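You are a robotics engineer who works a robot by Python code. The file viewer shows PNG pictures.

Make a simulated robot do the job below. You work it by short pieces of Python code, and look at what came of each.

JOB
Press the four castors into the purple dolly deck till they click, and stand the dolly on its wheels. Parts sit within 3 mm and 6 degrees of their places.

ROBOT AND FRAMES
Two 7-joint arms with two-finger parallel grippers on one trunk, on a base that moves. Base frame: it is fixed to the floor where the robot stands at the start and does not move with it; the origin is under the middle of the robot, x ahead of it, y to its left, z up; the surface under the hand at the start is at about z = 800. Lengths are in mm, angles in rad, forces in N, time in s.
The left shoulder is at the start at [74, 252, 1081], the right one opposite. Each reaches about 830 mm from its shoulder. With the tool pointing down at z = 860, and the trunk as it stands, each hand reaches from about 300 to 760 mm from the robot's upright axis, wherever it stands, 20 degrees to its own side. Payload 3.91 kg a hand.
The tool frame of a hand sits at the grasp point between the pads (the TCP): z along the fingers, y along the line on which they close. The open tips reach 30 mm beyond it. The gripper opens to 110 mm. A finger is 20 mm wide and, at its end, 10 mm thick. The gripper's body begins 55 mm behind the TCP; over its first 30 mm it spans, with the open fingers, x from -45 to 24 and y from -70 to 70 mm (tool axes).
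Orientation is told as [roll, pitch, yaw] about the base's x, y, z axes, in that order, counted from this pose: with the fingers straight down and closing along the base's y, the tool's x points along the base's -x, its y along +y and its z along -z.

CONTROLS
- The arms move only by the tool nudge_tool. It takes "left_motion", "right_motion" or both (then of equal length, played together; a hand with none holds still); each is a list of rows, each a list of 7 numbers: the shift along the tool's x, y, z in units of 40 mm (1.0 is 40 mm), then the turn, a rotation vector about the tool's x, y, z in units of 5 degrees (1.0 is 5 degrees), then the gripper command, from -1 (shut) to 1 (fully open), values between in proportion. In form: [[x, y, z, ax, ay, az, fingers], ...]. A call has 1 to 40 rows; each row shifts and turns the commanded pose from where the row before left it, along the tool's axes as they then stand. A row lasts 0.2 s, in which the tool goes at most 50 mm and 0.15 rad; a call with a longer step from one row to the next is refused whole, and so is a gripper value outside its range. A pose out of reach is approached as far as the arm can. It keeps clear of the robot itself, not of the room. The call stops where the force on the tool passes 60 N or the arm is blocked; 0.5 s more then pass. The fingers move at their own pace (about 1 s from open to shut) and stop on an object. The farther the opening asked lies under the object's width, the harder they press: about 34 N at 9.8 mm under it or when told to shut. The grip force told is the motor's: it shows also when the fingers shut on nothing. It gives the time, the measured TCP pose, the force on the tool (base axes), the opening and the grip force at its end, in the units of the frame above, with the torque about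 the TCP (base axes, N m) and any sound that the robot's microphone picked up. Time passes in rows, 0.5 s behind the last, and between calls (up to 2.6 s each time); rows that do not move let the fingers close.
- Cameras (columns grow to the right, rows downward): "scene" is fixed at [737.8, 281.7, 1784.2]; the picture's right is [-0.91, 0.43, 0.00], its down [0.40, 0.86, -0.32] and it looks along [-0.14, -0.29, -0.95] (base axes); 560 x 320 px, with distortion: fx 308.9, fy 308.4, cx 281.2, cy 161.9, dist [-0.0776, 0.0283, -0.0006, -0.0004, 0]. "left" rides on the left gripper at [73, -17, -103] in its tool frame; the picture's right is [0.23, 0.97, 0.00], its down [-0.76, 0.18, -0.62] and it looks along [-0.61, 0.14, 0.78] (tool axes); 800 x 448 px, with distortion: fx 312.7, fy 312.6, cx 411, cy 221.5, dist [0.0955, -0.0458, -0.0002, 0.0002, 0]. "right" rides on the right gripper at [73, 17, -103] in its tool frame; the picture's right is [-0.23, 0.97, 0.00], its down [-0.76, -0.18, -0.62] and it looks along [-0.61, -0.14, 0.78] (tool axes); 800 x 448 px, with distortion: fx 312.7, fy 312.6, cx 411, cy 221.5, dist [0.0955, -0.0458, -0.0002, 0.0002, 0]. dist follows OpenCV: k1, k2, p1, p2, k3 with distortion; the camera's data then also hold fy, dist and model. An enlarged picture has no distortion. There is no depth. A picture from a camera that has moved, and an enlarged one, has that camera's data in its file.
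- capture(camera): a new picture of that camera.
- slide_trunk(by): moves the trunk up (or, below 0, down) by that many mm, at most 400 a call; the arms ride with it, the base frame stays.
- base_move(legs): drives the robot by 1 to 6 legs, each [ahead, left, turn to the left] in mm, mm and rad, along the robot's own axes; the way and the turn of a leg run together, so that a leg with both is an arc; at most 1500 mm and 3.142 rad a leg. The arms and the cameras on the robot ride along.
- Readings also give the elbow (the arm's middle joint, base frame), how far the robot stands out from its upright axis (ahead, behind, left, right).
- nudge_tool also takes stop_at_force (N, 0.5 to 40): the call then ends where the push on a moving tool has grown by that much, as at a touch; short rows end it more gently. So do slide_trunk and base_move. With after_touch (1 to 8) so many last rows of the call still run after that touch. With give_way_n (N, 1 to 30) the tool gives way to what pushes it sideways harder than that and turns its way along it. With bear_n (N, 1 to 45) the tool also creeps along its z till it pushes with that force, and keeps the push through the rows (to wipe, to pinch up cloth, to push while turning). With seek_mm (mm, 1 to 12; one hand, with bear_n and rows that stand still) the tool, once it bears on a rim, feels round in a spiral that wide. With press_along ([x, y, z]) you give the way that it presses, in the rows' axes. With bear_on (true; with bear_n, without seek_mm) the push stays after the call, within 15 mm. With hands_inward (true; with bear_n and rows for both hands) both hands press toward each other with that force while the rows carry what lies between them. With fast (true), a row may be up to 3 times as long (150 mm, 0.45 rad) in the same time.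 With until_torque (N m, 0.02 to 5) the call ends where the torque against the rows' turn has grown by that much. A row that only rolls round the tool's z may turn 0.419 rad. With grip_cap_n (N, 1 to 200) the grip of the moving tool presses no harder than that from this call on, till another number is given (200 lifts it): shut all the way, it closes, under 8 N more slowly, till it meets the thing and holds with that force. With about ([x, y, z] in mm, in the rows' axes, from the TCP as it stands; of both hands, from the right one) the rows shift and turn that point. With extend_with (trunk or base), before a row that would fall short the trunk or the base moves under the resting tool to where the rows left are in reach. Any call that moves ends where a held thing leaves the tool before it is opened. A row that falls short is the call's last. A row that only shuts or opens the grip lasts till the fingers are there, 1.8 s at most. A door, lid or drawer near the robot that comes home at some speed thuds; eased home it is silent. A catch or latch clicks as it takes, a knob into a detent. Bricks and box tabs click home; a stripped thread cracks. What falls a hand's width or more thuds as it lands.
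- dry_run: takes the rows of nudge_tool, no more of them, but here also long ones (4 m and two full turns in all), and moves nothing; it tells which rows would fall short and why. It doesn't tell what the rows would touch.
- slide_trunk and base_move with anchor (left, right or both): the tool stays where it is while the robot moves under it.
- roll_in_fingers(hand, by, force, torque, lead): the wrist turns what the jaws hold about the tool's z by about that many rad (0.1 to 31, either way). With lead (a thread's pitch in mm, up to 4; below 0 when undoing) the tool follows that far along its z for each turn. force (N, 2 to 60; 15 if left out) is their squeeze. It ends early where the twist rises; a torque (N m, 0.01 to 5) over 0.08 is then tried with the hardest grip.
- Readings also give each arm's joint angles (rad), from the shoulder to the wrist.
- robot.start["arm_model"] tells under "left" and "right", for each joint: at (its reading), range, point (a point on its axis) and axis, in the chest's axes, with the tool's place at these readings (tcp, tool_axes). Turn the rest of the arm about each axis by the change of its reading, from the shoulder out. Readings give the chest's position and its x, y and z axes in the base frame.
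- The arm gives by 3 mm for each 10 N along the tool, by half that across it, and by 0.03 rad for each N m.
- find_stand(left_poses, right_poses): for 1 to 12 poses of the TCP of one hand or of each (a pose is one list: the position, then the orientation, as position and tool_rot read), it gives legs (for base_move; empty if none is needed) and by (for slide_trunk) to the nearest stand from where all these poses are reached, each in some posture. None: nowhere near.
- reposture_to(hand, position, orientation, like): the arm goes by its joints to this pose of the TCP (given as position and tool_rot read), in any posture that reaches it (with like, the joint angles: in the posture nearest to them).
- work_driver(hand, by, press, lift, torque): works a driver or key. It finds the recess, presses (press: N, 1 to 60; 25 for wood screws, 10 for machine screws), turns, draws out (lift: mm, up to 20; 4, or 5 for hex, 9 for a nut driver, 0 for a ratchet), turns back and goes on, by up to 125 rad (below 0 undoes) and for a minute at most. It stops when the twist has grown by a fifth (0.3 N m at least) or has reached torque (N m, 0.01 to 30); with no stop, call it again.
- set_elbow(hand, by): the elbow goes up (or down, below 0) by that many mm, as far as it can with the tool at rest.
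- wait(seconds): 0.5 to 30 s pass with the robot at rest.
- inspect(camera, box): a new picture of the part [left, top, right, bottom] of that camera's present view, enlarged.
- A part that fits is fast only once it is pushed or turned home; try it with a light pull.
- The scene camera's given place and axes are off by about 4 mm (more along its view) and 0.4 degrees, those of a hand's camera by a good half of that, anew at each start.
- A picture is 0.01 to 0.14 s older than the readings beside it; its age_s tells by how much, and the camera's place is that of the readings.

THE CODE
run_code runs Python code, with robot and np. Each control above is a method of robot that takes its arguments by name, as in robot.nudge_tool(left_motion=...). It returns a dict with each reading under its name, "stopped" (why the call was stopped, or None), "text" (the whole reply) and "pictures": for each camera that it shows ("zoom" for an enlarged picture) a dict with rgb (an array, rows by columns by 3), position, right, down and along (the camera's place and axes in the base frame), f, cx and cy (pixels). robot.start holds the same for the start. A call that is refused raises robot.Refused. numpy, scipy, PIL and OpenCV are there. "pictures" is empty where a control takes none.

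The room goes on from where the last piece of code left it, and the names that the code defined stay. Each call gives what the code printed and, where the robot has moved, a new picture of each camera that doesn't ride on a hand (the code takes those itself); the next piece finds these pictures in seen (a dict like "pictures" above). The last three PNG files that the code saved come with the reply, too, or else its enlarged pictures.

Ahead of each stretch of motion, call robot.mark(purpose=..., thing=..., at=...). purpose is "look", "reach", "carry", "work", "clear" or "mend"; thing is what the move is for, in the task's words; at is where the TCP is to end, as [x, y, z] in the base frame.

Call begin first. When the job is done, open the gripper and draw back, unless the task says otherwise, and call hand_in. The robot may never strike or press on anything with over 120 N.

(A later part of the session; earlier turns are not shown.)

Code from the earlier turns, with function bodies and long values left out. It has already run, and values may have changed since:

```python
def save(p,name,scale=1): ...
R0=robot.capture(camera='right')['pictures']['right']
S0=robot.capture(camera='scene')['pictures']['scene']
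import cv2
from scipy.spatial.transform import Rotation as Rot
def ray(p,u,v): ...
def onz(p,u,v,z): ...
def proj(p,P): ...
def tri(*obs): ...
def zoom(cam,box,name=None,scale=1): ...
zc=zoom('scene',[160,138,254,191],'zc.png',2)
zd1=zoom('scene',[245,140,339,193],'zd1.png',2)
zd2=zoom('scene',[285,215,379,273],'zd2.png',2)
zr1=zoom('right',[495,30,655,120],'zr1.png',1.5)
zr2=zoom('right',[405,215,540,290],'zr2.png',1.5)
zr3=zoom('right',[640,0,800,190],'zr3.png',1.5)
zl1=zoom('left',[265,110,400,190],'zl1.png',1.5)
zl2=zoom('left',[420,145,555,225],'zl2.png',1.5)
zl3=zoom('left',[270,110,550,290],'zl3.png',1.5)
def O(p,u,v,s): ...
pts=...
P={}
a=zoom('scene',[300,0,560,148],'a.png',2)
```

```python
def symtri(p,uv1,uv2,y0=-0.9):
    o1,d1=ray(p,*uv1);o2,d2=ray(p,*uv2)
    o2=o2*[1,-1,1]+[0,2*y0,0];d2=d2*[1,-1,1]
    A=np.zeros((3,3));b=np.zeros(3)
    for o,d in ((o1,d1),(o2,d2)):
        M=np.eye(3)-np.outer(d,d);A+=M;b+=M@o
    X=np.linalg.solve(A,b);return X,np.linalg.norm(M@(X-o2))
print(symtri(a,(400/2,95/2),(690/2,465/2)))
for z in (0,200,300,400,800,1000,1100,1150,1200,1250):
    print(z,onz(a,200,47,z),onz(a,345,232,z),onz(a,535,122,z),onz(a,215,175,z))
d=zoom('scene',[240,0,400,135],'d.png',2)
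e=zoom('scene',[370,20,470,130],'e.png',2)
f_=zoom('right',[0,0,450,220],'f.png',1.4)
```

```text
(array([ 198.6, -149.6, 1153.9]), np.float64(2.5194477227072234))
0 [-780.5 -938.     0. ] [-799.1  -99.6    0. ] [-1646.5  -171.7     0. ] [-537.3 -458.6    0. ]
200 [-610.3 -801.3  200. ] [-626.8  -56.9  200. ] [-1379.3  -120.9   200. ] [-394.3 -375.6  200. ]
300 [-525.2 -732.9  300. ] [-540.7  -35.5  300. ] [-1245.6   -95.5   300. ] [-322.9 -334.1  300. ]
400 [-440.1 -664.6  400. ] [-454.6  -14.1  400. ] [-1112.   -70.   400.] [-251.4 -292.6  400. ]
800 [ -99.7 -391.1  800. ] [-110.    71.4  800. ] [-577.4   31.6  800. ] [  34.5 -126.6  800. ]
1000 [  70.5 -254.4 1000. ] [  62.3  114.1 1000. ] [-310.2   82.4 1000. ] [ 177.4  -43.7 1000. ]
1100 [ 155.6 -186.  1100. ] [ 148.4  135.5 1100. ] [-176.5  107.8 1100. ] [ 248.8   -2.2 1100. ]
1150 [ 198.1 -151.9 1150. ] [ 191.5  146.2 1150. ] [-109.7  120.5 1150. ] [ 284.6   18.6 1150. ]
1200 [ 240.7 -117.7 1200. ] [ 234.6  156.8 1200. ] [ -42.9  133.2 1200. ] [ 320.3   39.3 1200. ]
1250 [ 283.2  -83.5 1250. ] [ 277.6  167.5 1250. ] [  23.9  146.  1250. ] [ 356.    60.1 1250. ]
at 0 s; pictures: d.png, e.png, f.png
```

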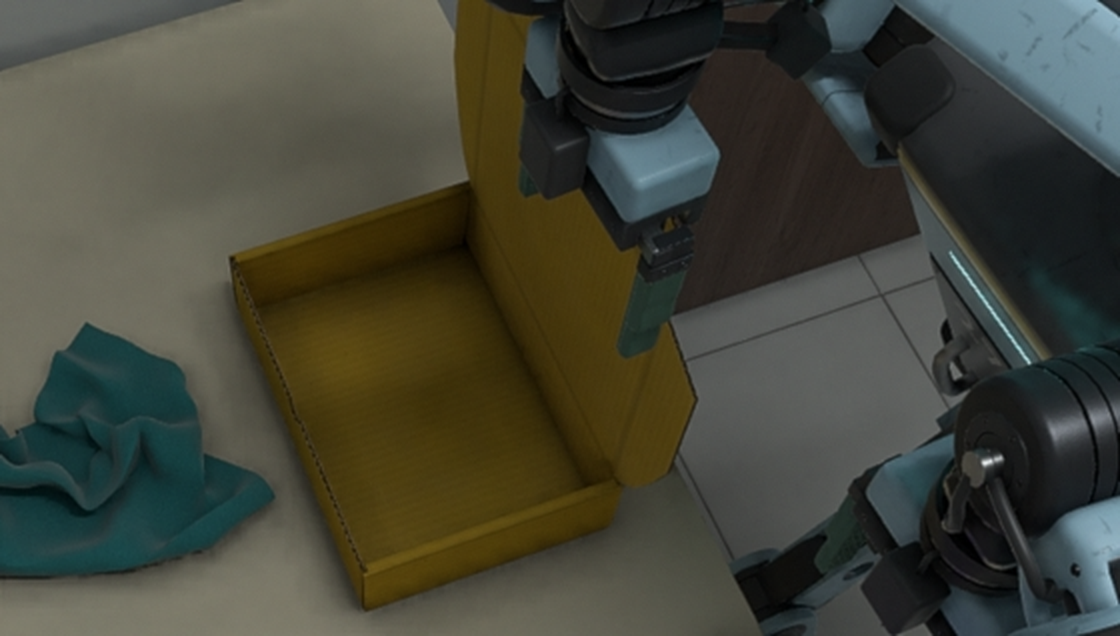

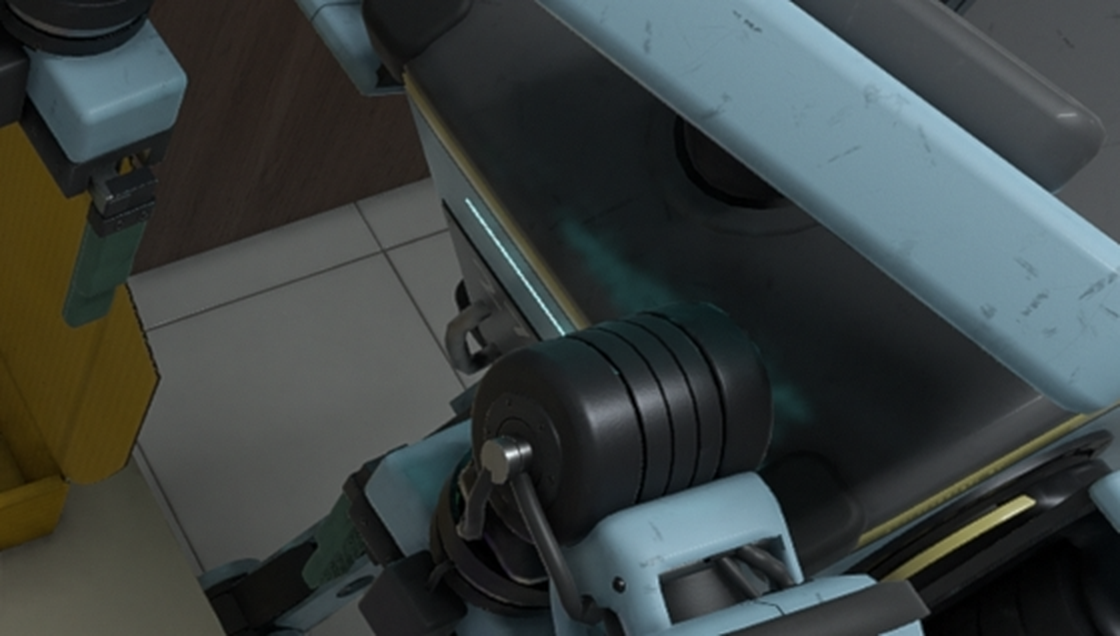

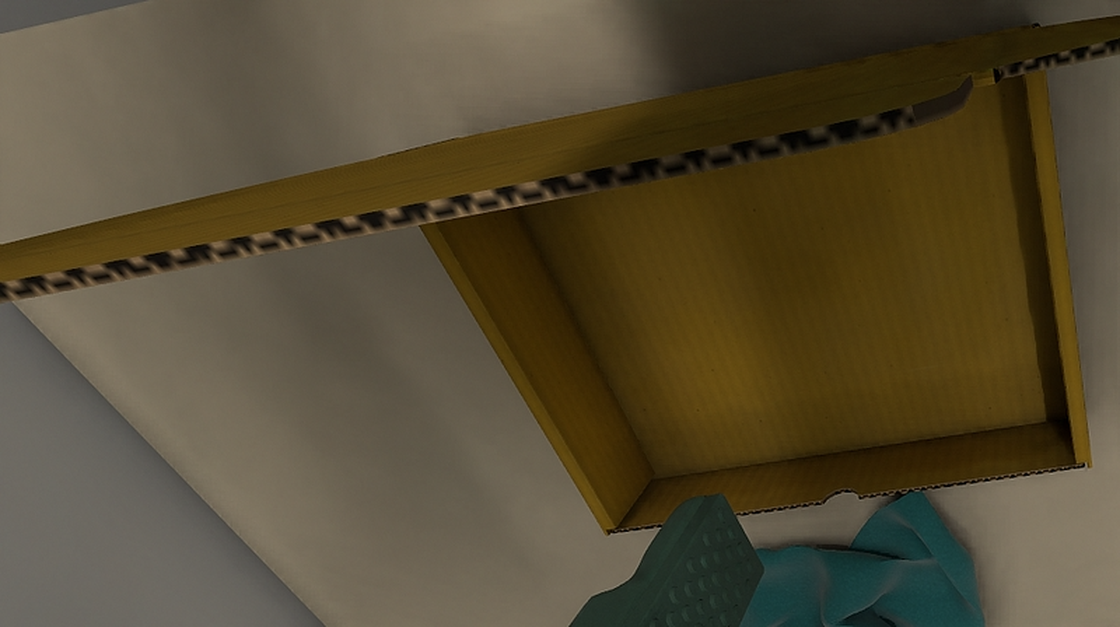

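```python
g=zoom('left',[480,0,614,75],'g.png',1.4)
h=zoom('left',[0,0,220,200],'h.png',1.4)
def onx(p,u,v,x):
    o,d_=ray(p,u,v); return o+d_*(x-o[0])/d_[0]
print('box corner top',tri(O(d,365,573,2),O(f_,1091,466,1.4)), tri(O(d,231,258,2),O(f_,607,534,1.4)))
print('hinge',tri(O(d,618,484,2),O(f_,1039,24,1.4)))
for uv in [(0,295),(500,197),(910,122),(1000,75),(1120,50)]:
    print(uv,[onx(*O(f_,*uv,1.4),x) for x in (345,350,355,360)])
print('flap',[onx(*O(d,696,400,2),x) for x in (345,355,365)])
for poses in ([[872,-152,870,0,0,0]],[[872,-152,870,0,-0.5,0]],[[872,-152,870,0,-0.3,0],[490,30,880,0,0,1.57],[480,270,880,0,0,1.57]]):
    print('R',robot.find_stand(right_poses=poses)['text'])
    print('L',robot.find_stand(left_poses=poses)['text'])
r=robot.dry_run(right_motion=[[-(872-409)/40,0,0,0,0,0,0],[0,0,7,0,0,0,0]])
print(r['text'])
```

```text
box corner top (array([ 552.4, -133.5,  870.2]), [0.310021311529951, 0.31002131152995693]) (array([ 531.4, -429.4,  868.3]), [1.4545363729289857, 1.454536372929082])
hinge (array([ 349.7, -119.9,  866.8]), [2.64509088305569, 2.6450908830558255])
(0, 295) [array([ 345. , 4288.2, 4498.2]), array([ 350. , 6737.7, 6301. ]), array([ 355. , 9187.1, 8103.9]), array([  360. , 11636.6,  9906.7])]
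(500, 197) [array([ 345. , -252.5, 1052.6]), array([ 350. , -325.6,  941.1]), array([ 355. , -398.8,  829.7]), array([ 360. , -471.9,  718.3])]
(910, 122) [array([ 345. , -137.4, 1145.9]), array([ 350. , -146.6, 1086.4]), array([ 355. , -155.8, 1026.9]), array([ 360. , -165. ,  967.3])]
(1000, 75) [array([ 345. , -127. , 1113.8]), array([ 350. , -130.4, 1036.4]), array([ 355. , -133.8,  959.1]), array([ 360. , -137.2,  881.7])]
(1120, 50) [array([ 345. , -110. , 1129.1]), array([ 350. , -104. , 1060.2]), array([355. , -98. , 991.3]), array([360. , -91.9, 922.5])]
flap [array([ 345. ,  -84.6, 1023.8]), array([ 355. ,  -75.3, 1043.1]), array([ 365. ,  -66. , 1062.5])]
R legs: [[75.0, -75.0, 0.0], [0.0, 0.0, 1.047]]
by: 0.0
L legs: [[75.0, -75.0, 0.0], [0.0, 0.0, -1.047]]
by: 0.0
R legs: [[75.0, 0.0, 0.0], [0.0, 0.0, 0.524]]
by: 0.0
L legs: [[75.0, 0.0, 0.0], [0.0, 0.0, -1.047]]
by: 0.0
R legs: [[150.0, 0.0, 0.0], [0.0, 0.0, 0.524]]
by: 100.0
L legs: [[75.0, -225.0, 0.0], [0.0, 0.0, -1.047]]
by: 100.0
right hand would fall short: row 1, 2 (row 1: the arm is stretched; short by 217.0 mm and 0.0 rad; no clear posture reaches the last pose from here; it does with the base 200.0 mm ahead and 0.0 to the left and the trunk moved by -150.0; with extend_with the robot looks for a place from which the rows are in reach)
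at 0 s; pictures: scene, g.png, h.png
```

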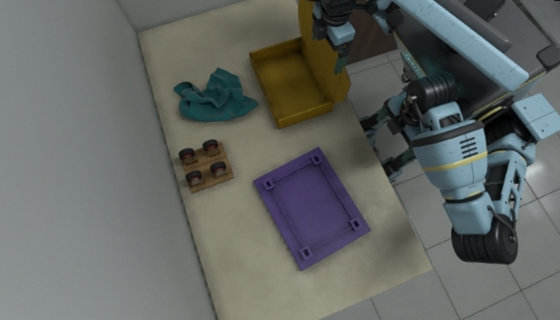

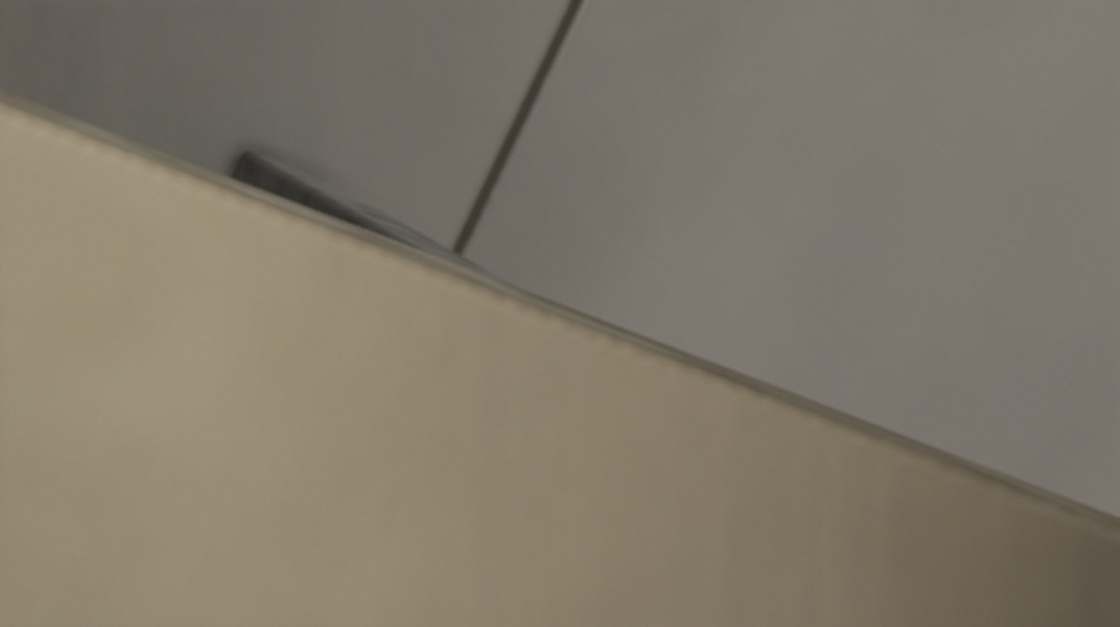

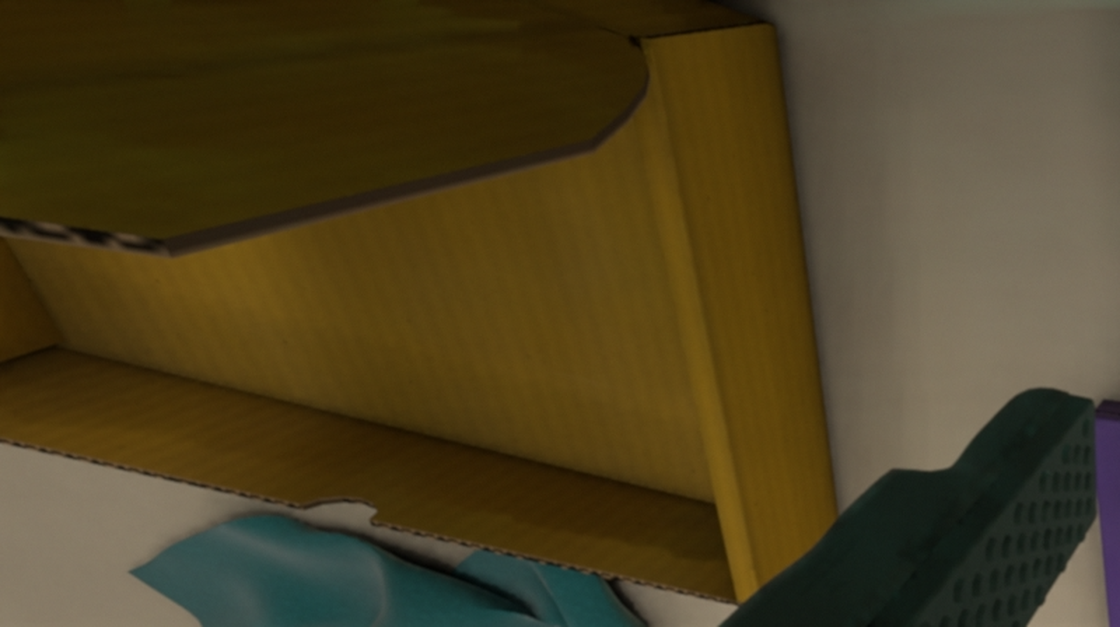

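```python
print('leg foot',onz(*O(g,245,152,1.4),0),onz(*O(g,232,178,1.4),0))
print('flap',tri(O(d,696,400,2),O(h,170,252,1.4)), tri(O(d,668,472,2),O(h,597,150,1.4)))
for P_ in ([344,124+55,1059],[344,124-55,1059],[409,-139+55,1120],[344,124,1280],[74,252,1081]): print(P_,proj(S0,P_))
i_=zoom('scene',[345,95,455,195],'i.png',2)
j_=zoom('scene',[400,0,560,140],'j.png',2)
AM=robot.start['arm_model']
def fk(side,q,cp,cA):
    m=AM[side];R=np.eye(3);t=np.zeros(3);pts=[];axs=[]
    for i in range(7):
        p=np.array(m['point'][i]);ax=np.array(m['axis'][i]);ax=ax/np.linalg.norm(ax)
        pts.append(R@p+t);axs.append(R@ax)
        Ri=cv2.Rodrigues(ax*(q[i]-m['at'][i]))[0]
        t=t+R@(p-Ri@p);R=R@Ri
    C=np.array(cA).T
    tcp=C@(R@np.array(m['tcp'])+t)+cp
    Rt=C@R@np.array(m['tool_axes']).T
    return tcp,Rt,np.array([C@p+cp for p in pts]),np.array([C@x for x in axs])
st=robot.start
np.set_printoptions(precision=2,suppress=True)
for s in ('left','right'):
    print(fk(s,st[s+'_joint angles'],np.array(st['chest position']),st['chest axes'])[:3])
```

```text
leg foot [334.1 433.3   0. ] [343. 432.   0.]
flap (array([ 353.3,  -76.9, 1040.1]), [0.18019151114214288, 0.1801915111421998]) (array([353.1, -77.4, 952.3]), [0.5685171297083861, 0.568517129708531])
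[344, 179, 1059] [405.  157.3]
[344, 69, 1059] [382.6 121.6]
[409, -84, 1120] [336.9  71.7]
[344, 124, 1280] [432.7  93.8]
[74, 252, 1081] [509.8 136.6]
(array([ 342.33,  122.41, 1088.76]), array([[-1., -0.,  0.],
       [-0.,  1.,  0.],
       [-0.,  0., -1.]]), array([[  71.74,  181.1 , 1081.39],
       [  71.74,  251.1 , 1081.39],
       [ 151.49,  306.51, 1104.6 ],
       [ 349.32,  412.54, 1173.95],
       [ 365.  ,  320.61, 1217.08],
       [ 342.23,  122.28, 1278.69],
       [ 342.29,  122.34, 1223.69]]))
(array([ 407.03, -139.95, 1150.33]), array([[-1., -0., -0.],
       [-0.,  1., -0.],
       [ 0., -0., -1.]]), array([[  71.74, -182.9 , 1081.39],
       [  71.74, -252.9 , 1081.39],
       [ 150.83, -305.91, 1111.39],
       [ 345.3 , -406.03, 1196.95],
       [ 382.46, -327.21, 1251.47],
       [ 407.15, -139.77, 1340.3 ],
       [ 407.04, -139.85, 1285.27]]))
at 0 s; pictures: i.png, j.png
```

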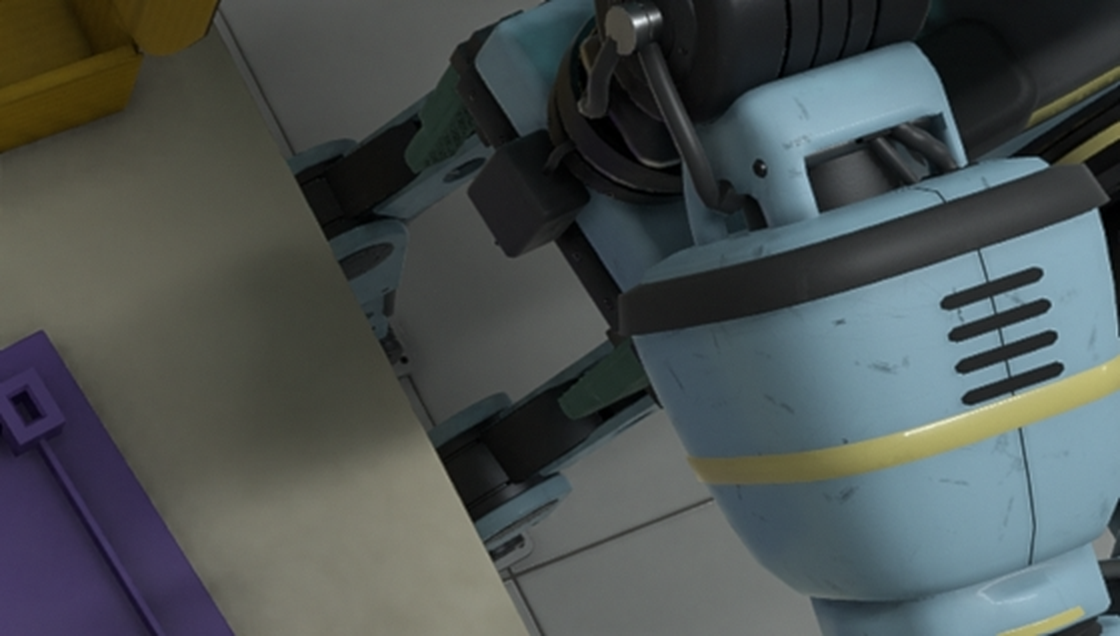

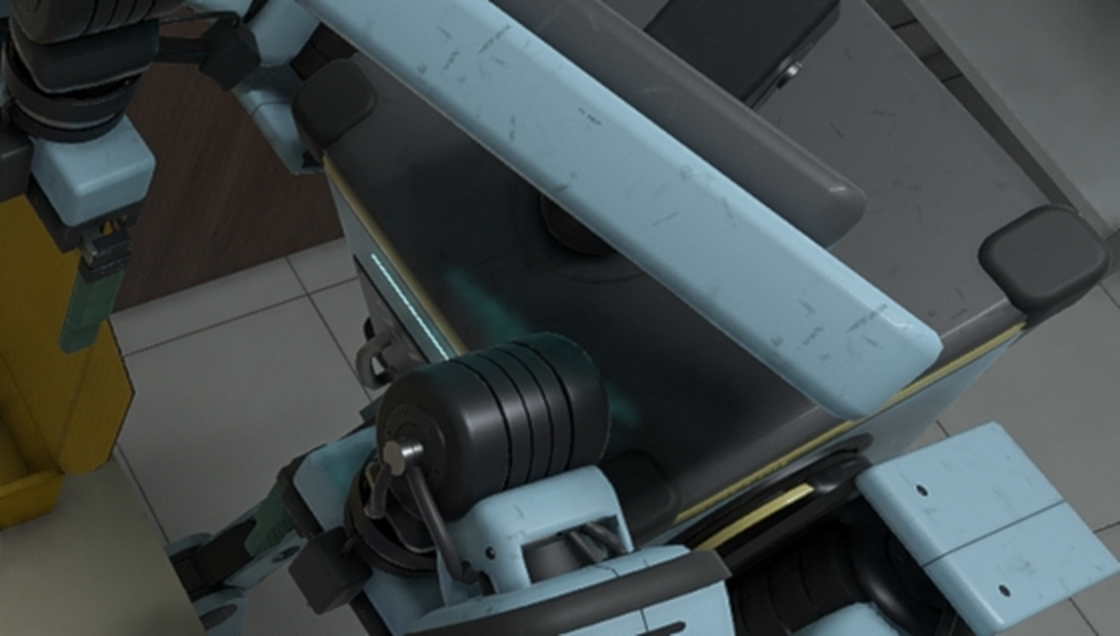

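```python
print(r.keys())
print('knees',symtri(i_,(335/2,185/2),(490/2,455/2)))
print('cabinet',onz(a,95,149,0),onz(a,204,113,0))
k1=zoom('scene',[170,134,250,197],'k1.png',2)
k2=zoom('scene',[200,155,240,180],'k2.png',2)
k3=zoom('right',[470,240,515,270],'k3.png',1.4)
print(k1['f'],k2['f'],k3['f'])
```

```text
dict_keys(['stopped', 'text', 'right hand would fall short', 'pictures'])
knees (array([ 132.39, -112.96,  523.33]), np.float64(3.3103296316533535))
cabinet [-226.3  -717.74    0.  ] [-638.52 -686.68    0.  ]
1542.1 3899.9 3129.1
at 0 s; pictures: k1.png, k2.png, k3.png
```

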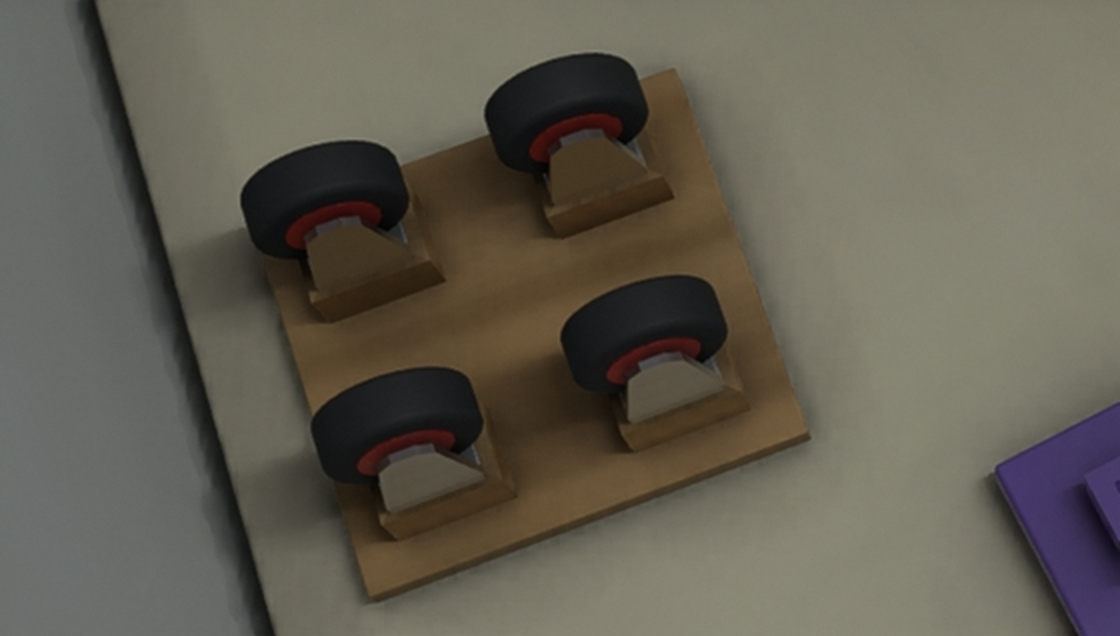

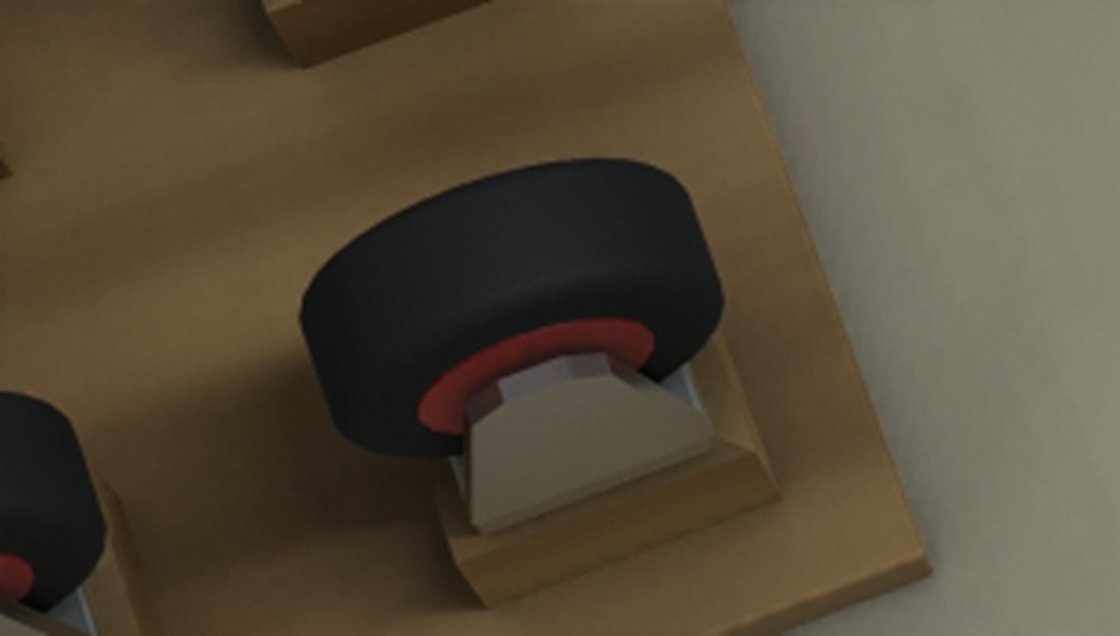

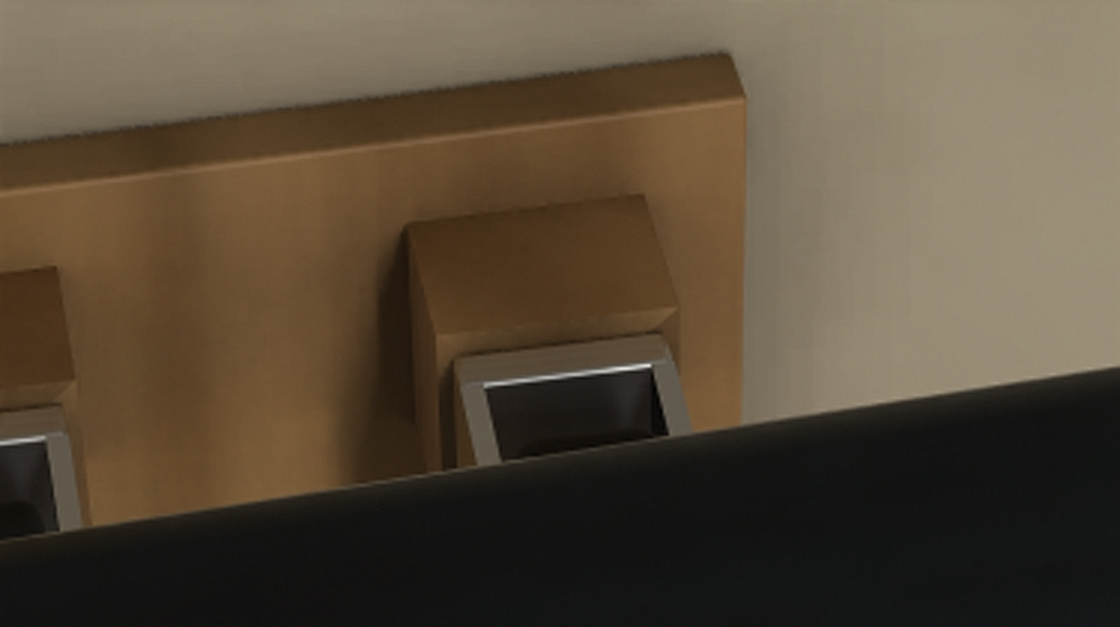

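```python
RB=np.diag([-1.,1,-1])
def Rrpy(r): return Rot.from_euler('xyz',r).as_matrix()@RB
def rpy(R): return Rot.from_matrix(R@RB).as_euler('xyz')
def Rz(a_): return Rot.from_euler('z',a_).as_matrix()
def Rv(v): return Rot.from_rotvec(v).as_matrix()
def pose(s,side='left'): return np.array(s[side+'_position'],float),Rrpy(s[side+'_tool_rot'])
def rows_from(p0,R0_,poses):
    rows=[];p,R=np.array(p0,float),R0_
    for (pn,Rn,g_) in poses:
        dp=R.T@(np.array(pn)-p)/40; dr=Rot.from_matrix(R.T@Rn).as_rotvec()/np.radians(5)
        rows.append([*map(float,dp),*map(float,dr),float(g_)]);p,R=np.array(pn,float),Rn
    return rows
def virt(p,R,stand,cur):
    Ra=Rz(cur[2]-stand[2]); return Ra@(np.array(p,float)-[stand[0],stand[1],0])+[cur[0],cur[1],0],Ra@R
from scipy.optimize import least_squares
def ik(side,p,R,q0,cp,cA,w=0.3):
    rg=np.array(AM[side]['range'])
    def f(q):
        t,Rt,_,_=fk(side,q,cp,cA)
        return np.r_[(t-p),Rot.from_matrix(Rt@R.T).as_rotvec()*300,(q-q0)*w]
    s=least_squares(f,np.clip(q0,rg[:,0]+1e-3,rg[:,1]-1e-3),bounds=(rg[:,0],rg[:,1]))
    return s.x,np.linalg.norm(s.fun[:6])
TILT=np.radians(25)
Rp=Rrpy([0,-TILT,-0.06]);Rs=Rrpy([0,-TILT,-np.pi/2+0.06])
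seq=[('pre',[720,-68,980],Rp),('c3',[784,-72,870],Rp),('up',[784,-72,930],Rp),('Aup',[494,36,930],Rs),('A',[494,36,875],Rs),('Aup',[494,60,950],Rs),('c1',[780,-152,870],Rp),('B',[478,276,875],Rs),('c4',[864,-77,870],Rp),('C',[669,46,875],Rs),('c2',[860,-157,870],Rp),('c2up',[860,-157,930],Rp),('D',[655,285,875],Rs)]
cur=st['robot x, y, heading'];cp0=np.array(st['chest position']);cA0=st['chest axes']
for stand in ([15,0,-0.8],[0,30,-0.95],[35,-30,-0.65]):
    ps=[(*virt(p,R,stand,cur),0) for n,p,R in seq]
    print(stand,robot.dry_run(left_motion=rows_from(*pose(st),ps))['text'])
    q=np.array(st['left_joint angles'])
    for (n,_,_),(p,R,_) in zip(seq,ps):
        q,e_=ik('left',p,R,q,cp0,cA0); el=virt(fk('left',q,cp0,cA0)[2][3],R,cur,stand)[0]
        print('  ',n,q,round(e_,1),el)
print(robot.dry_run(right_motion=[[0,0,-2,0,0,0,1]])['text'])
```

```text
[15, 0, -0.8] left hand would fall short: row 4, 5, 6 (row 4: joint 4 at its end (1 is at the shoulder); short by 21.0 mm and 0.087 rad; another posture of the arm reaches the last pose; with extend_with the robot looks for a place from which the rows are in reach)
   pre [ 2.21  1.2  -1.49  1.8   1.22 -1.63  1.3 ] 0.0 [ 560.14  230.16 1098.9 ]
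   c3 [ 2.03  1.14 -1.57  1.54  1.13 -1.32  1.21] 0.0 [ 566.72  208.15 1067.1 ]
   up [ 2.13  1.14 -1.53  1.55  1.18 -1.45  1.16] 0.0 [ 566.85  208.81 1084.94]
   Aup [ 1.37  2.04 -0.93  2.51  1.82 -0.87 -0.21] 7.6 [ 406.24  399.69 1181.43]
   A [ 0.43  2.44 -0.65  2.51  2.86 -0.07 -1.26] 6.2 [ 442.47  248.18 1320.05]
   Aup [ 0.8   2.57 -0.76  2.51  2.73 -0.41 -1.09] 5.2 [ 352.03  298.5  1345.89]
   c1 [-0.47  2.57  0.35  1.37  1.83 -0.74  1.32] 0.0 [ 545.86   62.47 1208.19]
   B [-0.84  0.48  1.46  2.26  1.81 -1.46 -1.11] 0.0 [ 179.68  448.77 1024.32]
   c4 [-1.04  2.17  1.46  1.1   1.27 -1.19  0.95] 0.0 [ 576.16  153.61 1075.53]
   C [-0.98  1.45  1.42  1.9   1.77 -1.1  -0.58] 0.0 [ 473.93  367.37 1076.3 ]
   c2 [-0.99  2.41  1.32  0.87  1.38 -1.15  0.97] 0.0 [ 573.23   73.21 1083.83]
   c2up [-0.89  2.41  1.34  0.88  1.39 -1.25  0.93] 0.0 [ 572.39   76.11 1110.65]
   D [-0.69  0.99  1.36  1.67  1.8  -1.5  -1.18] 0.0 [ 350.91  436.67 1023.41]
[0, 30, -0.95] left hand would fall short: row 4, 5, 6, 9, 10, 11, 12, 13 (row 4: joint 4 at its end (1 is at the shoulder); short by 23.0 mm and 0.087 rad; another posture of the arm reaches the last pose; with extend_with the robot looks for a place from which the rows are in reach)
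   pre [ 2.2   1.37 -1.45  1.82  1.21 -1.65  1.29] 0.0 [ 560.17  228.99 1092.81]
   c3 [ 2.01  1.3  -1.56  1.56  1.13 -1.32  1.22] 0.0 [ 566.66  207.88 1069.54]
   up [ 2.11  1.31 -1.5   1.56  1.17 -1.45  1.16] 0.0 [ 566.68  208.58 1082.83]
   Aup [ 0.77  2.55 -0.86  2.51  2.73 -0.3  -1.07] 8.6 [ 385.52  272.26 1343.36]
   A [ 0.58  2.43 -0.88  2.51  2.86 -0.08 -1.29] 7.4 [ 441.    247.98 1319.5 ]
   Aup [ 0.99  2.57 -0.96  2.51  2.54 -0.46 -0.92] 5.9 [ 350.24  318.85 1328.38]
   c1 [-0.37  2.57  0.05  1.39  2.05 -0.6   1.25] 0.0 [ 530.46   30.55 1229.12]
   B [-0.97  0.33  1.46  2.25  1.87 -1.36 -1.16] 0.0 [ 178.52  447.06 1059.52]
   c4 [-1.05  2.    1.46  1.12  1.26 -1.19  0.96] 0.0 [ 576.8   154.23 1075.36]
   C [-0.92  1.28  1.39  1.9   1.75 -1.13 -0.58] 0.0 [ 470.76  365.68 1068.3 ]
   c2 [-0.98  2.24  1.31  0.9   1.37 -1.15  0.98] 0.0 [ 575.53   75.08 1084.99]
   c2up [-0.87  2.24  1.32  0.91  1.37 -1.26  0.94] 0.0 [ 574.76   78.27 1109.68]
   D [-0.68  0.83  1.44  1.67  1.76 -1.55 -1.18] 0.0 [ 350.6   428.6  1008.78]
[35, -30, -0.65] left hand would fall short: row 4, 5, 6 (row 4: joint 4 at its end (1 is at the shoulder); short by 16.0 mm and 0.07 rad; another posture of the arm reaches the last pose; with extend_with the robot looks for a place from which the rows are in reach)
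   pre [ 2.23  1.05 -1.51  1.79  1.24 -1.61  1.3 ] 0.0 [ 558.99  230.95 1105.44]
   c3 [ 2.04  0.98 -1.59  1.53  1.13 -1.33  1.21] 0.0 [ 566.09  207.89 1066.48]
   up [ 2.14  0.98 -1.55  1.54  1.19 -1.44  1.16] 0.0 [ 566.18  208.64 1087.97]
   Aup [ 1.68  1.78 -1.09  2.51  1.73 -1.1  -0.13] 6.3 [ 414.19  412.96 1112.73]
   A [ 1.28  1.8  -0.97  2.51  1.54 -0.87 -0.11] 5.1 [ 423.87  404.32 1130.32]
   Aup [ 0.71  2.51 -0.57  2.51  2.65 -0.41 -1.01] 4.2 [ 353.23  307.28 1340.73]
   c1 [-0.62  2.57  0.7   1.36  1.61 -0.92  1.35] 0.0 [ 560.67   93.86 1175.43]
   B [-0.76  0.63  1.41  2.27  1.79 -1.51 -1.09] 0.0 [ 181.31  449.06 1009.49]
   c4 [-1.03  2.33  1.43  1.09  1.28 -1.18  0.95] 0.0 [ 575.15  152.41 1077.27]
   C [-1.03  1.6   1.46  1.89  1.77 -1.1  -0.57] 0.0 [ 474.89  367.87 1078.33]
   c2 [-1.09  2.57  1.57  0.85  1.21 -1.23  0.94] 0.3 [ 571.15   74.73 1062.18]
   c2up [-1.    2.56  1.59  0.86  1.23 -1.33  0.9 ] 0.0 [ 571.69   75.32 1090.22]
   D [-0.77  1.16  1.33  1.68  1.87 -1.41 -1.19] 0.0 [ 351.35  442.23 1047.04]
right hand would fall short: row 1 (row 1: the arm would meet the robot's body; short by 40.0 mm and 0.0 rad; the last pose is in reach with the trunk moved by 50.0 mm; with extend_with the robot looks for a place from which the rows are in reach)
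at 0 s; pictures: scene
```

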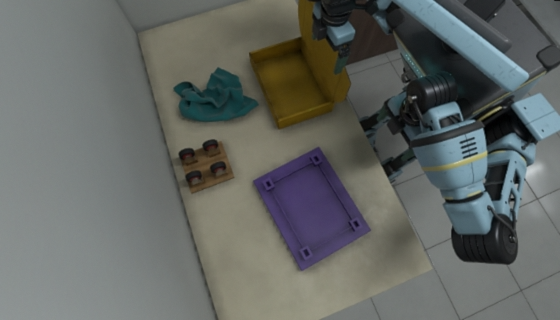

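```python
robot.mark(purpose='reach',thing='first castor',at=[784,-72,870])
s=robot.slide_trunk(by=110)
print(s['text'])
```

```text
time_s: 2.0
left_position: [345.5, 122.9, 1198.0]
left_tool_rot: [0.002, 0.004, 0.0]
left_ft_force: [-0.5, -0.3, -0.6]
left_torque: [-0.02, 0.0, 0.02]
left_gripper_width: 110.2
left_gripper_force: 0.0
left_joint angles: [2.087, 0.557, -1.129, 2.073, 1.984, -1.951, 1.632]
left_elbow: [333.6, 404.7, 1263.2]
right_position: [410.8, -140.2, 1259.0]
right_tool_rot: [0.001, 0.003, 0.0]
right_ft_force: [0.2, 0.1, 0.0]
right_torque: [-0.03, 0.0, 0.0]
right_gripper_width: 110.0
right_gripper_force: 0.0
right_joint angles: [2.253, 0.543, -1.225, 1.747, -1.155, 2.009, -1.791]
right_elbow: [325.8, -399.6, 1306.3]
trunk travel left (down, up): [-455.0, 59.0]
robot x, y, heading: [2.5, 0.0, -0.002]
stands out: [456.0, 280.0, 478.0, 473.0]
chest position: [27.1, 0.5, 1206.0]
chest axes: [[0.9417, 0.0, -0.3365], [0.0, 1.0, 0.0001], [0.3365, -0.0001, 0.9417]]
at 2 s; pictures: scene
```

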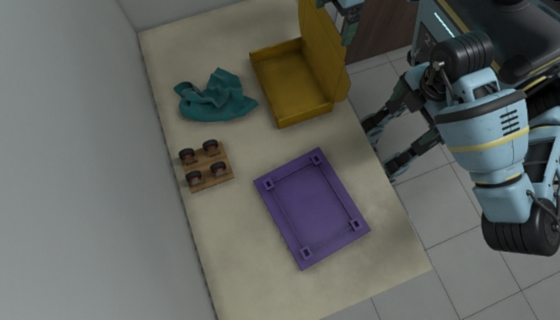

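```python
s1=s
L1=robot.capture(camera='left')['pictures']['left']
zl4=zoom('left',[290,100,424,175],'zl4.png',1.5)
zl5=zoom('left',[400,115,534,190],'zl5.png',1.5)
zl6=zoom('left',[300,180,500,280],'zl6.png',1.5)
cur=s['robot x, y, heading'];cp0=np.array(s['chest position']);cA0=s['chest axes']
def stand_for(S,h): 
    o=Rz(h)@[44,252,0]; return [S[0]-o[0],S[1]-o[1],h]
seq=[('pre',[720,-68,980],Rp),('c3',[784,-72,870],Rp),('up',[784,-72,930],Rp),('Aup',[494,36,920],Rs),('A',[494,36,875],Rs),('Aup',[494,60,945],Rs),('c1',[780,-152,870],Rp),('Bup',[478,276,930],Rs),('B',[478,276,875],Rs),('c4',[864,-77,870],Rp),('C',[669,46,875],Rs),('c2',[860,-157,865],Rp),('c2up',[860,-157,930],Rp),('D',[655,285,875],Rs)]
for S,h_ in (((245,60),-0.6),((245,60),-0.8),((240,40),-0.6),((250,80),-0.5),((235,60),-0.6)):
    stand=stand_for(S,h_)
    ps=[(*virt(p,R,stand,cur),0) for n,p,R in seq]
    print(np.array(stand),robot.dry_run(left_motion=rows_from(*pose(s),ps))['text'])
    print([ (n,int(np.linalg.norm(np.array(p)-190*R[:,2]-[S[0],S[1],1199]))) for n,p,R in seq])
for q4 in (0.035,0.3,0.5,0.7,0.9,2.3,2.4,2.51):
    q=np.array(s['left_joint angles']);q[3]=q4;pp=fk('left',q,cp0,cA0)[2];print(q4,np.linalg.norm(pp[5]-pp[1]))
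```

```text
[  66.4  -123.14   -0.6 ] every row is in reach
[('pre', 416), ('c3', 501), ('up', 485), ('Aup', 272), ('A', 292), ('Aup', 269), ('c1', 523), ('Bup', 386), ('B', 403), ('c4', 576), ('C', 450), ('c2', 597), ('c2up', 583), ('D', 529)]
[ 33.57 -84.01  -0.8 ] every row is in reach
[('pre', 416), ('c3', 501), ('up', 485), ('Aup', 272), ('A', 292), ('Aup', 269), ('c1', 523), ('Bup', 386), ('B', 403), ('c4', 576), ('C', 450), ('c2', 597), ('c2up', 583), ('D', 529)]
[  61.4  -143.14   -0.6 ] every row is in reach
[('pre', 415), ('c3', 501), ('up', 485), ('Aup', 281), ('A', 301), ('Aup', 280), ('c1', 520), ('Bup', 404), ('B', 421), ('c4', 577), ('C', 458), ('c2', 595), ('c2up', 581), ('D', 544)]
[  90.57 -120.06   -0.5 ] every row is in reach
[('pre', 417), ('c3', 502), ('up', 486), ('Aup', 264), ('A', 285), ('Aup', 259), ('c1', 527), ('Bup', 368), ('B', 386), ('c4', 576), ('C', 443), ('c2', 600), ('c2up', 586), ('D', 514)]
[  56.4  -123.14   -0.6 ] every row is in reach
[('pre', 425), ('c3', 510), ('up', 495), ('Aup', 281), ('A', 301), ('Aup', 278), ('c1', 532), ('Bup', 392), ('B', 409), ('c4', 585), ('C', 460), ('c2', 606), ('c2up', 592), ('D', 537)]
0.035 641.0078332971448
0.3 641.8439945619868
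0.5 635.0299204728686
0.7 621.88134072154
0.9 602.5302060703033
2.3 317.0604378153523
2.4 288.81538648335476
2.51 256.9477805649391
at 2 s; pictures: scene, zl4.png, zl5.png, zl6.png
```

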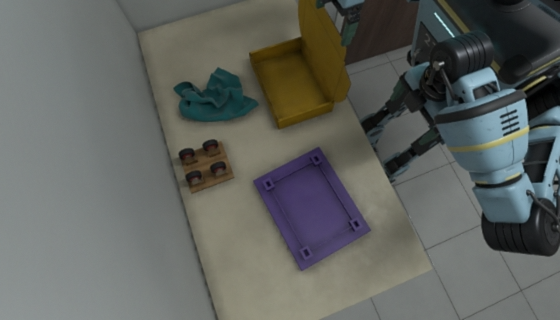

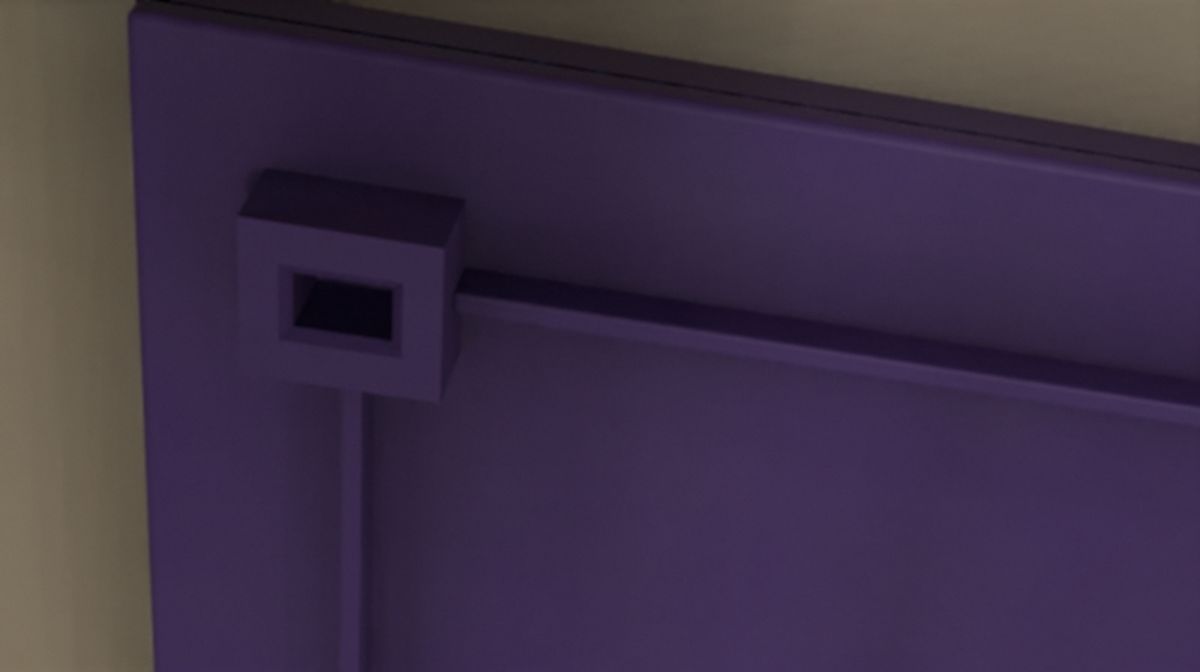

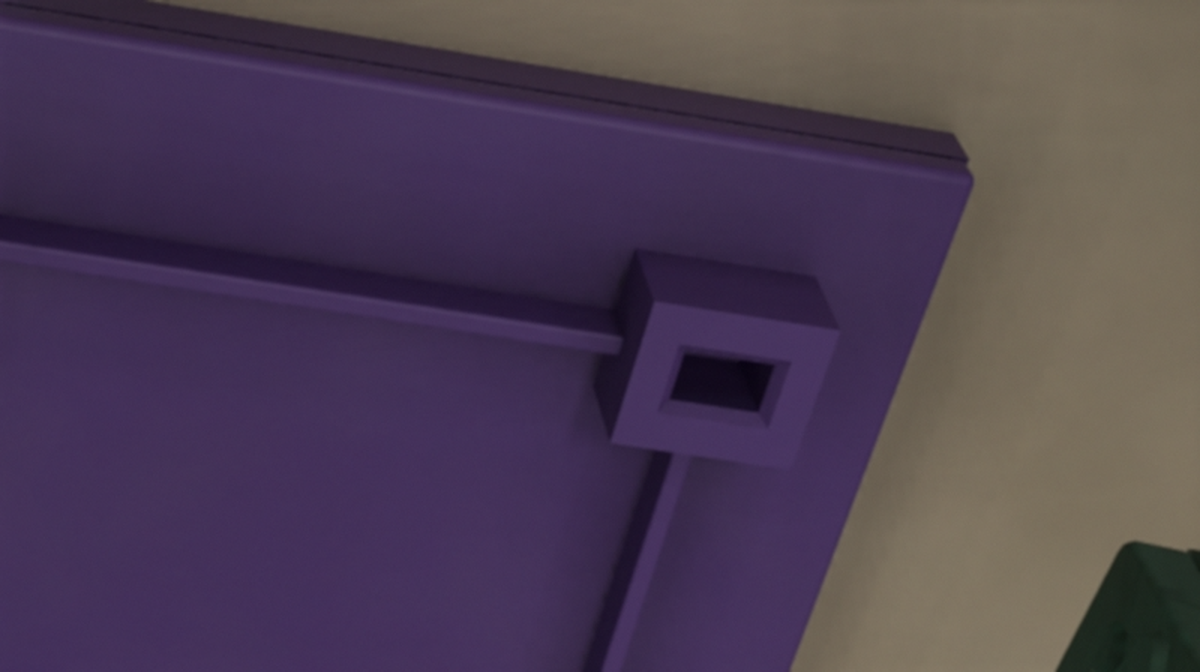

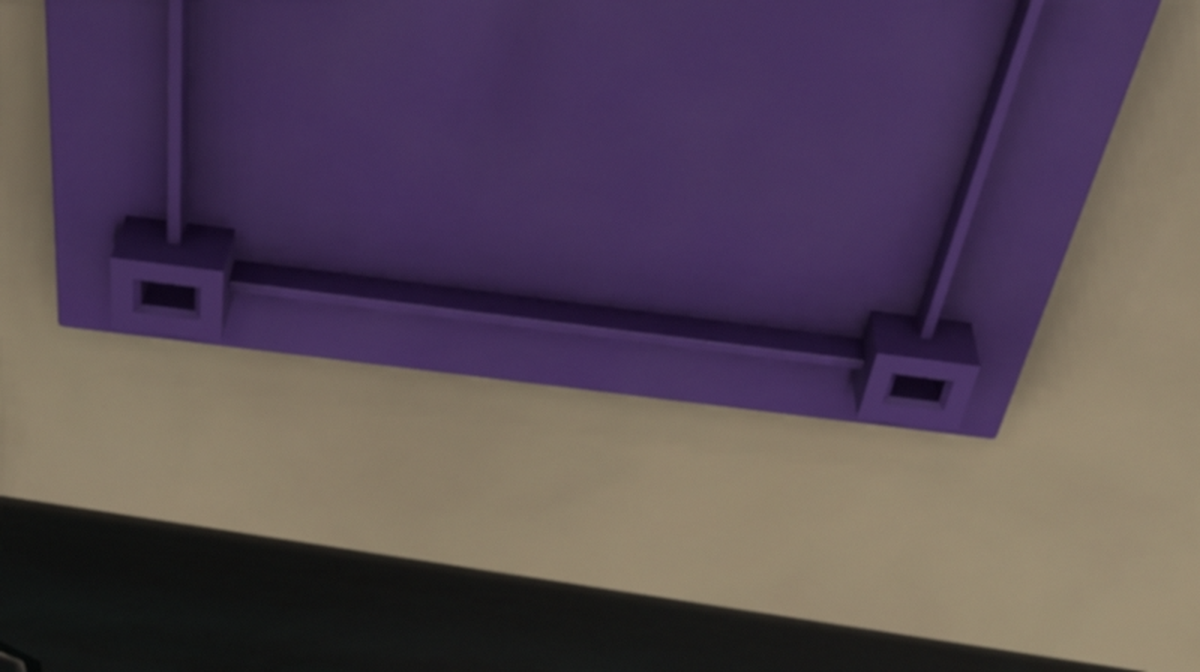

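```python
from scipy.spatial.transform import Slerp
def gcmd(w): return float(np.clip(w/55-1,-1,1))
def spline_path(p0,R0_,g0,way,vmax=40,wmax=0.135,blend=25,nmin=2,acc=2.0):
    """way: list of (p,R,g). rounded corners, eased speed; returns poses per row"""
    Ps=[np.array(p0,float)]+[np.array(w[0],float) for w in way]
    Rs_=Rot.from_matrix([R0_]+[w[1] for w in way]);G=[g0]+[w[2] for w in way]
    n=len(Ps)-1;sl=Slerp(np.arange(n+1),Rs_)
    u=np.linspace(0,n,n*200+1)
    X=np.stack([np.interp(u,np.arange(n+1),[p[k] for p in Ps]) for k in range(3)],1)
    for i in range(1,n):
        la=np.linalg.norm(Ps[i]-Ps[i-1]);lb=np.linalg.norm(Ps[i+1]-Ps[i])
        bl=blend[i-1] if hasattr(blend,'__len__') else blend
        if bl<=0 or min(la,lb)<1e-3: continue
        fa=min(0.5,bl/la);fb=min(0.5,bl/lb)
        A_=Ps[i]+(Ps[i-1]-Ps[i])*fa;B_=Ps[i]+(Ps[i+1]-Ps[i])*fb
        m=(u>=i-fa)&(u<=i+fb);t=np.interp(u[m],[i-fa,i,i+fb],[0,.5,1])[:,None]
        X[m]=(1-t)**2*A_+2*t*(1-t)*Ps[i]+t*t*B_
    RR=sl(u);dr=(RR[:-1].inv()*RR[1:]).magnitude();dx=np.linalg.norm(np.diff(X,axis=0),axis=1)
    vm=np.array(vmax,float)[np.minimum(u[:-1].astype(int),n-1)] if hasattr(vmax,'__len__') else vmax
    c=np.r_[0,np.cumsum(np.maximum(dx/vm,dr/wmax)+1e-9)]
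    N=max(nmin,int(np.ceil(c[-1])))
    while True:
        k=np.arange(N);w=np.minimum(1,np.minimum(k+0.8,N-1-k+0.8)/acc)
        if w.sum()>=c[-1]: break
        N+=1
    cc=np.cumsum(w)/w.sum()*c[-1];uu=np.clip(np.interp(cc,c,u),0,n)
    return [(np.array([np.interp(x,u,X[:,k]) for k in range(3)]),sl(x).as_matrix(),float(np.interp(x,np.arange(n+1),G))) for x in uu]
grip=1.0
def brief(s):
    print('t',s['time_s'],'stop:',s['stopped'],'| p',s['left_position'],'rot',s['left_tool_rot'],'F',s['left_ft_force'],'T',s['left_torque'],'w',s['left_gripper_width'],s['left_gripper_force'],'q',s['left_joint angles'],'el',s['left_elbow'])
    known=set(robot.start.keys())
    for k in s:
        if k not in known: print('   ',k,':',s[k])
def go(way,start=None,kw={},**k):
    global s,grip
    p0,R0_=start if start is not None else pose(s)
    ps=spline_path(p0,R0_,grip,way,**k)
    s=robot.nudge_tool(left_motion=rows_from(p0,R0_,ps),**kw);grip=way[-1][2]
    print(len(ps),'rows');brief(s);return s
stand=stand_for((232,62),-0.85);print(stand)
pv,Rv_=virt([700,-66,985],Rp,stand,cur);print(pv,rpy(Rv_))
np.set_printoptions(precision=3,suppress=True)
robot.mark(purpose='reach',thing='first castor',at=[784,-72,870])
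go([(pv,Rv_,gcmd(62))])
print(s['pictures'].keys())
```

```text
[np.float64(13.63807948570701), np.float64(-71.25941493684266), -0.85]
[452.57 518.22 985.  ] [-0.   -0.44  0.79]
13 rows
t 5.0 stop: None | p [451.2, 516.8, 984.7] rot [-0.005, -0.434, 0.793] F [0.2, 0.9, 0.2] T [0.03, 0.03, 0.02] w 63.1 0.1 q [1.787, 1.457, -1.562, 1.951, 1.087, -1.353, 1.356] el [113.4, 580.2, 1189.0]
    left joints allow a turn about the tool's z of : [4.363, -1.571]
dict_keys([])
at 5 s; pictures: scene
```

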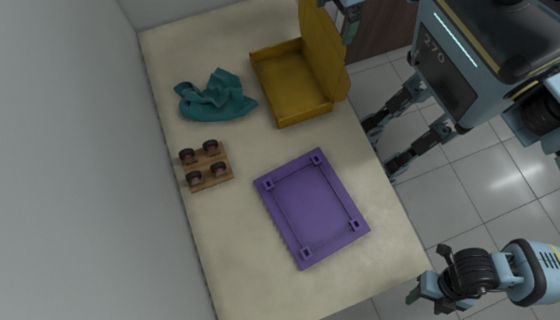

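```python
def leg_to(cur,tgt):
    th=tgt[2]-cur[2];d_=(Rz(-cur[2])@[tgt[0]-cur[0],tgt[1]-cur[1],0])[:2]
    V=np.eye(2) if abs(th)<1e-6 else np.array([[np.sin(th),-(1-np.cos(th))],[1-np.cos(th),np.sin(th)]])/th
    return [*map(float,np.linalg.solve(V,d_)),float(th)]
leg=leg_to(s['robot x, y, heading'],stand);print(leg)
s=robot.base_move(legs=[leg]);print(s['text'])
s2=s
L2=robot.capture(camera='left')['pictures']['left'];save(L2,'L2.png',1.5)
```

```text
[40.89467642891485, -62.090488453196414, -0.848]
time_s: 7.7
left_position: [696.9, -69.7, 985.0]
left_tool_rot: [-0.005, -0.437, -0.058]
left_ft_force: [-0.9, 0.0, 0.7]
left_torque: [-0.05, -0.01, 0.0]
left_gripper_width: 63.1
left_gripper_force: 0.0
left_joint angles: [1.789, 1.457, -1.562, 1.953, 1.086, -1.353, 1.358]
left_elbow: [519.4, 226.1, 1188.5]
right_position: [176.5, -469.8, 1260.0]
right_tool_rot: [0.0, -0.002, -0.852]
right_ft_force: [-0.1, 0.9, 0.3]
right_torque: [-0.03, -0.01, 0.03]
right_gripper_width: 110.0
right_gripper_force: 0.0
right_joint angles: [2.258, 0.541, -1.222, 1.747, -1.152, 2.011, -1.789]
right_elbow: [-74.1, -576.5, 1309.1]
trunk travel left (down, up): [-455.0, 59.0]
robot x, y, heading: [14.6, -69.2, -0.848]
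stands out: [496.0, 280.0, 644.0, 472.0]
chest position: [27.9, -88.6, 1205.5]
chest axes: [[0.6198, -0.7081, -0.3383], [0.7525, 0.6586, -0.0001], [0.2229, -0.2545, 0.9411]]
at 8 s; pictures: scene, L2.png
```

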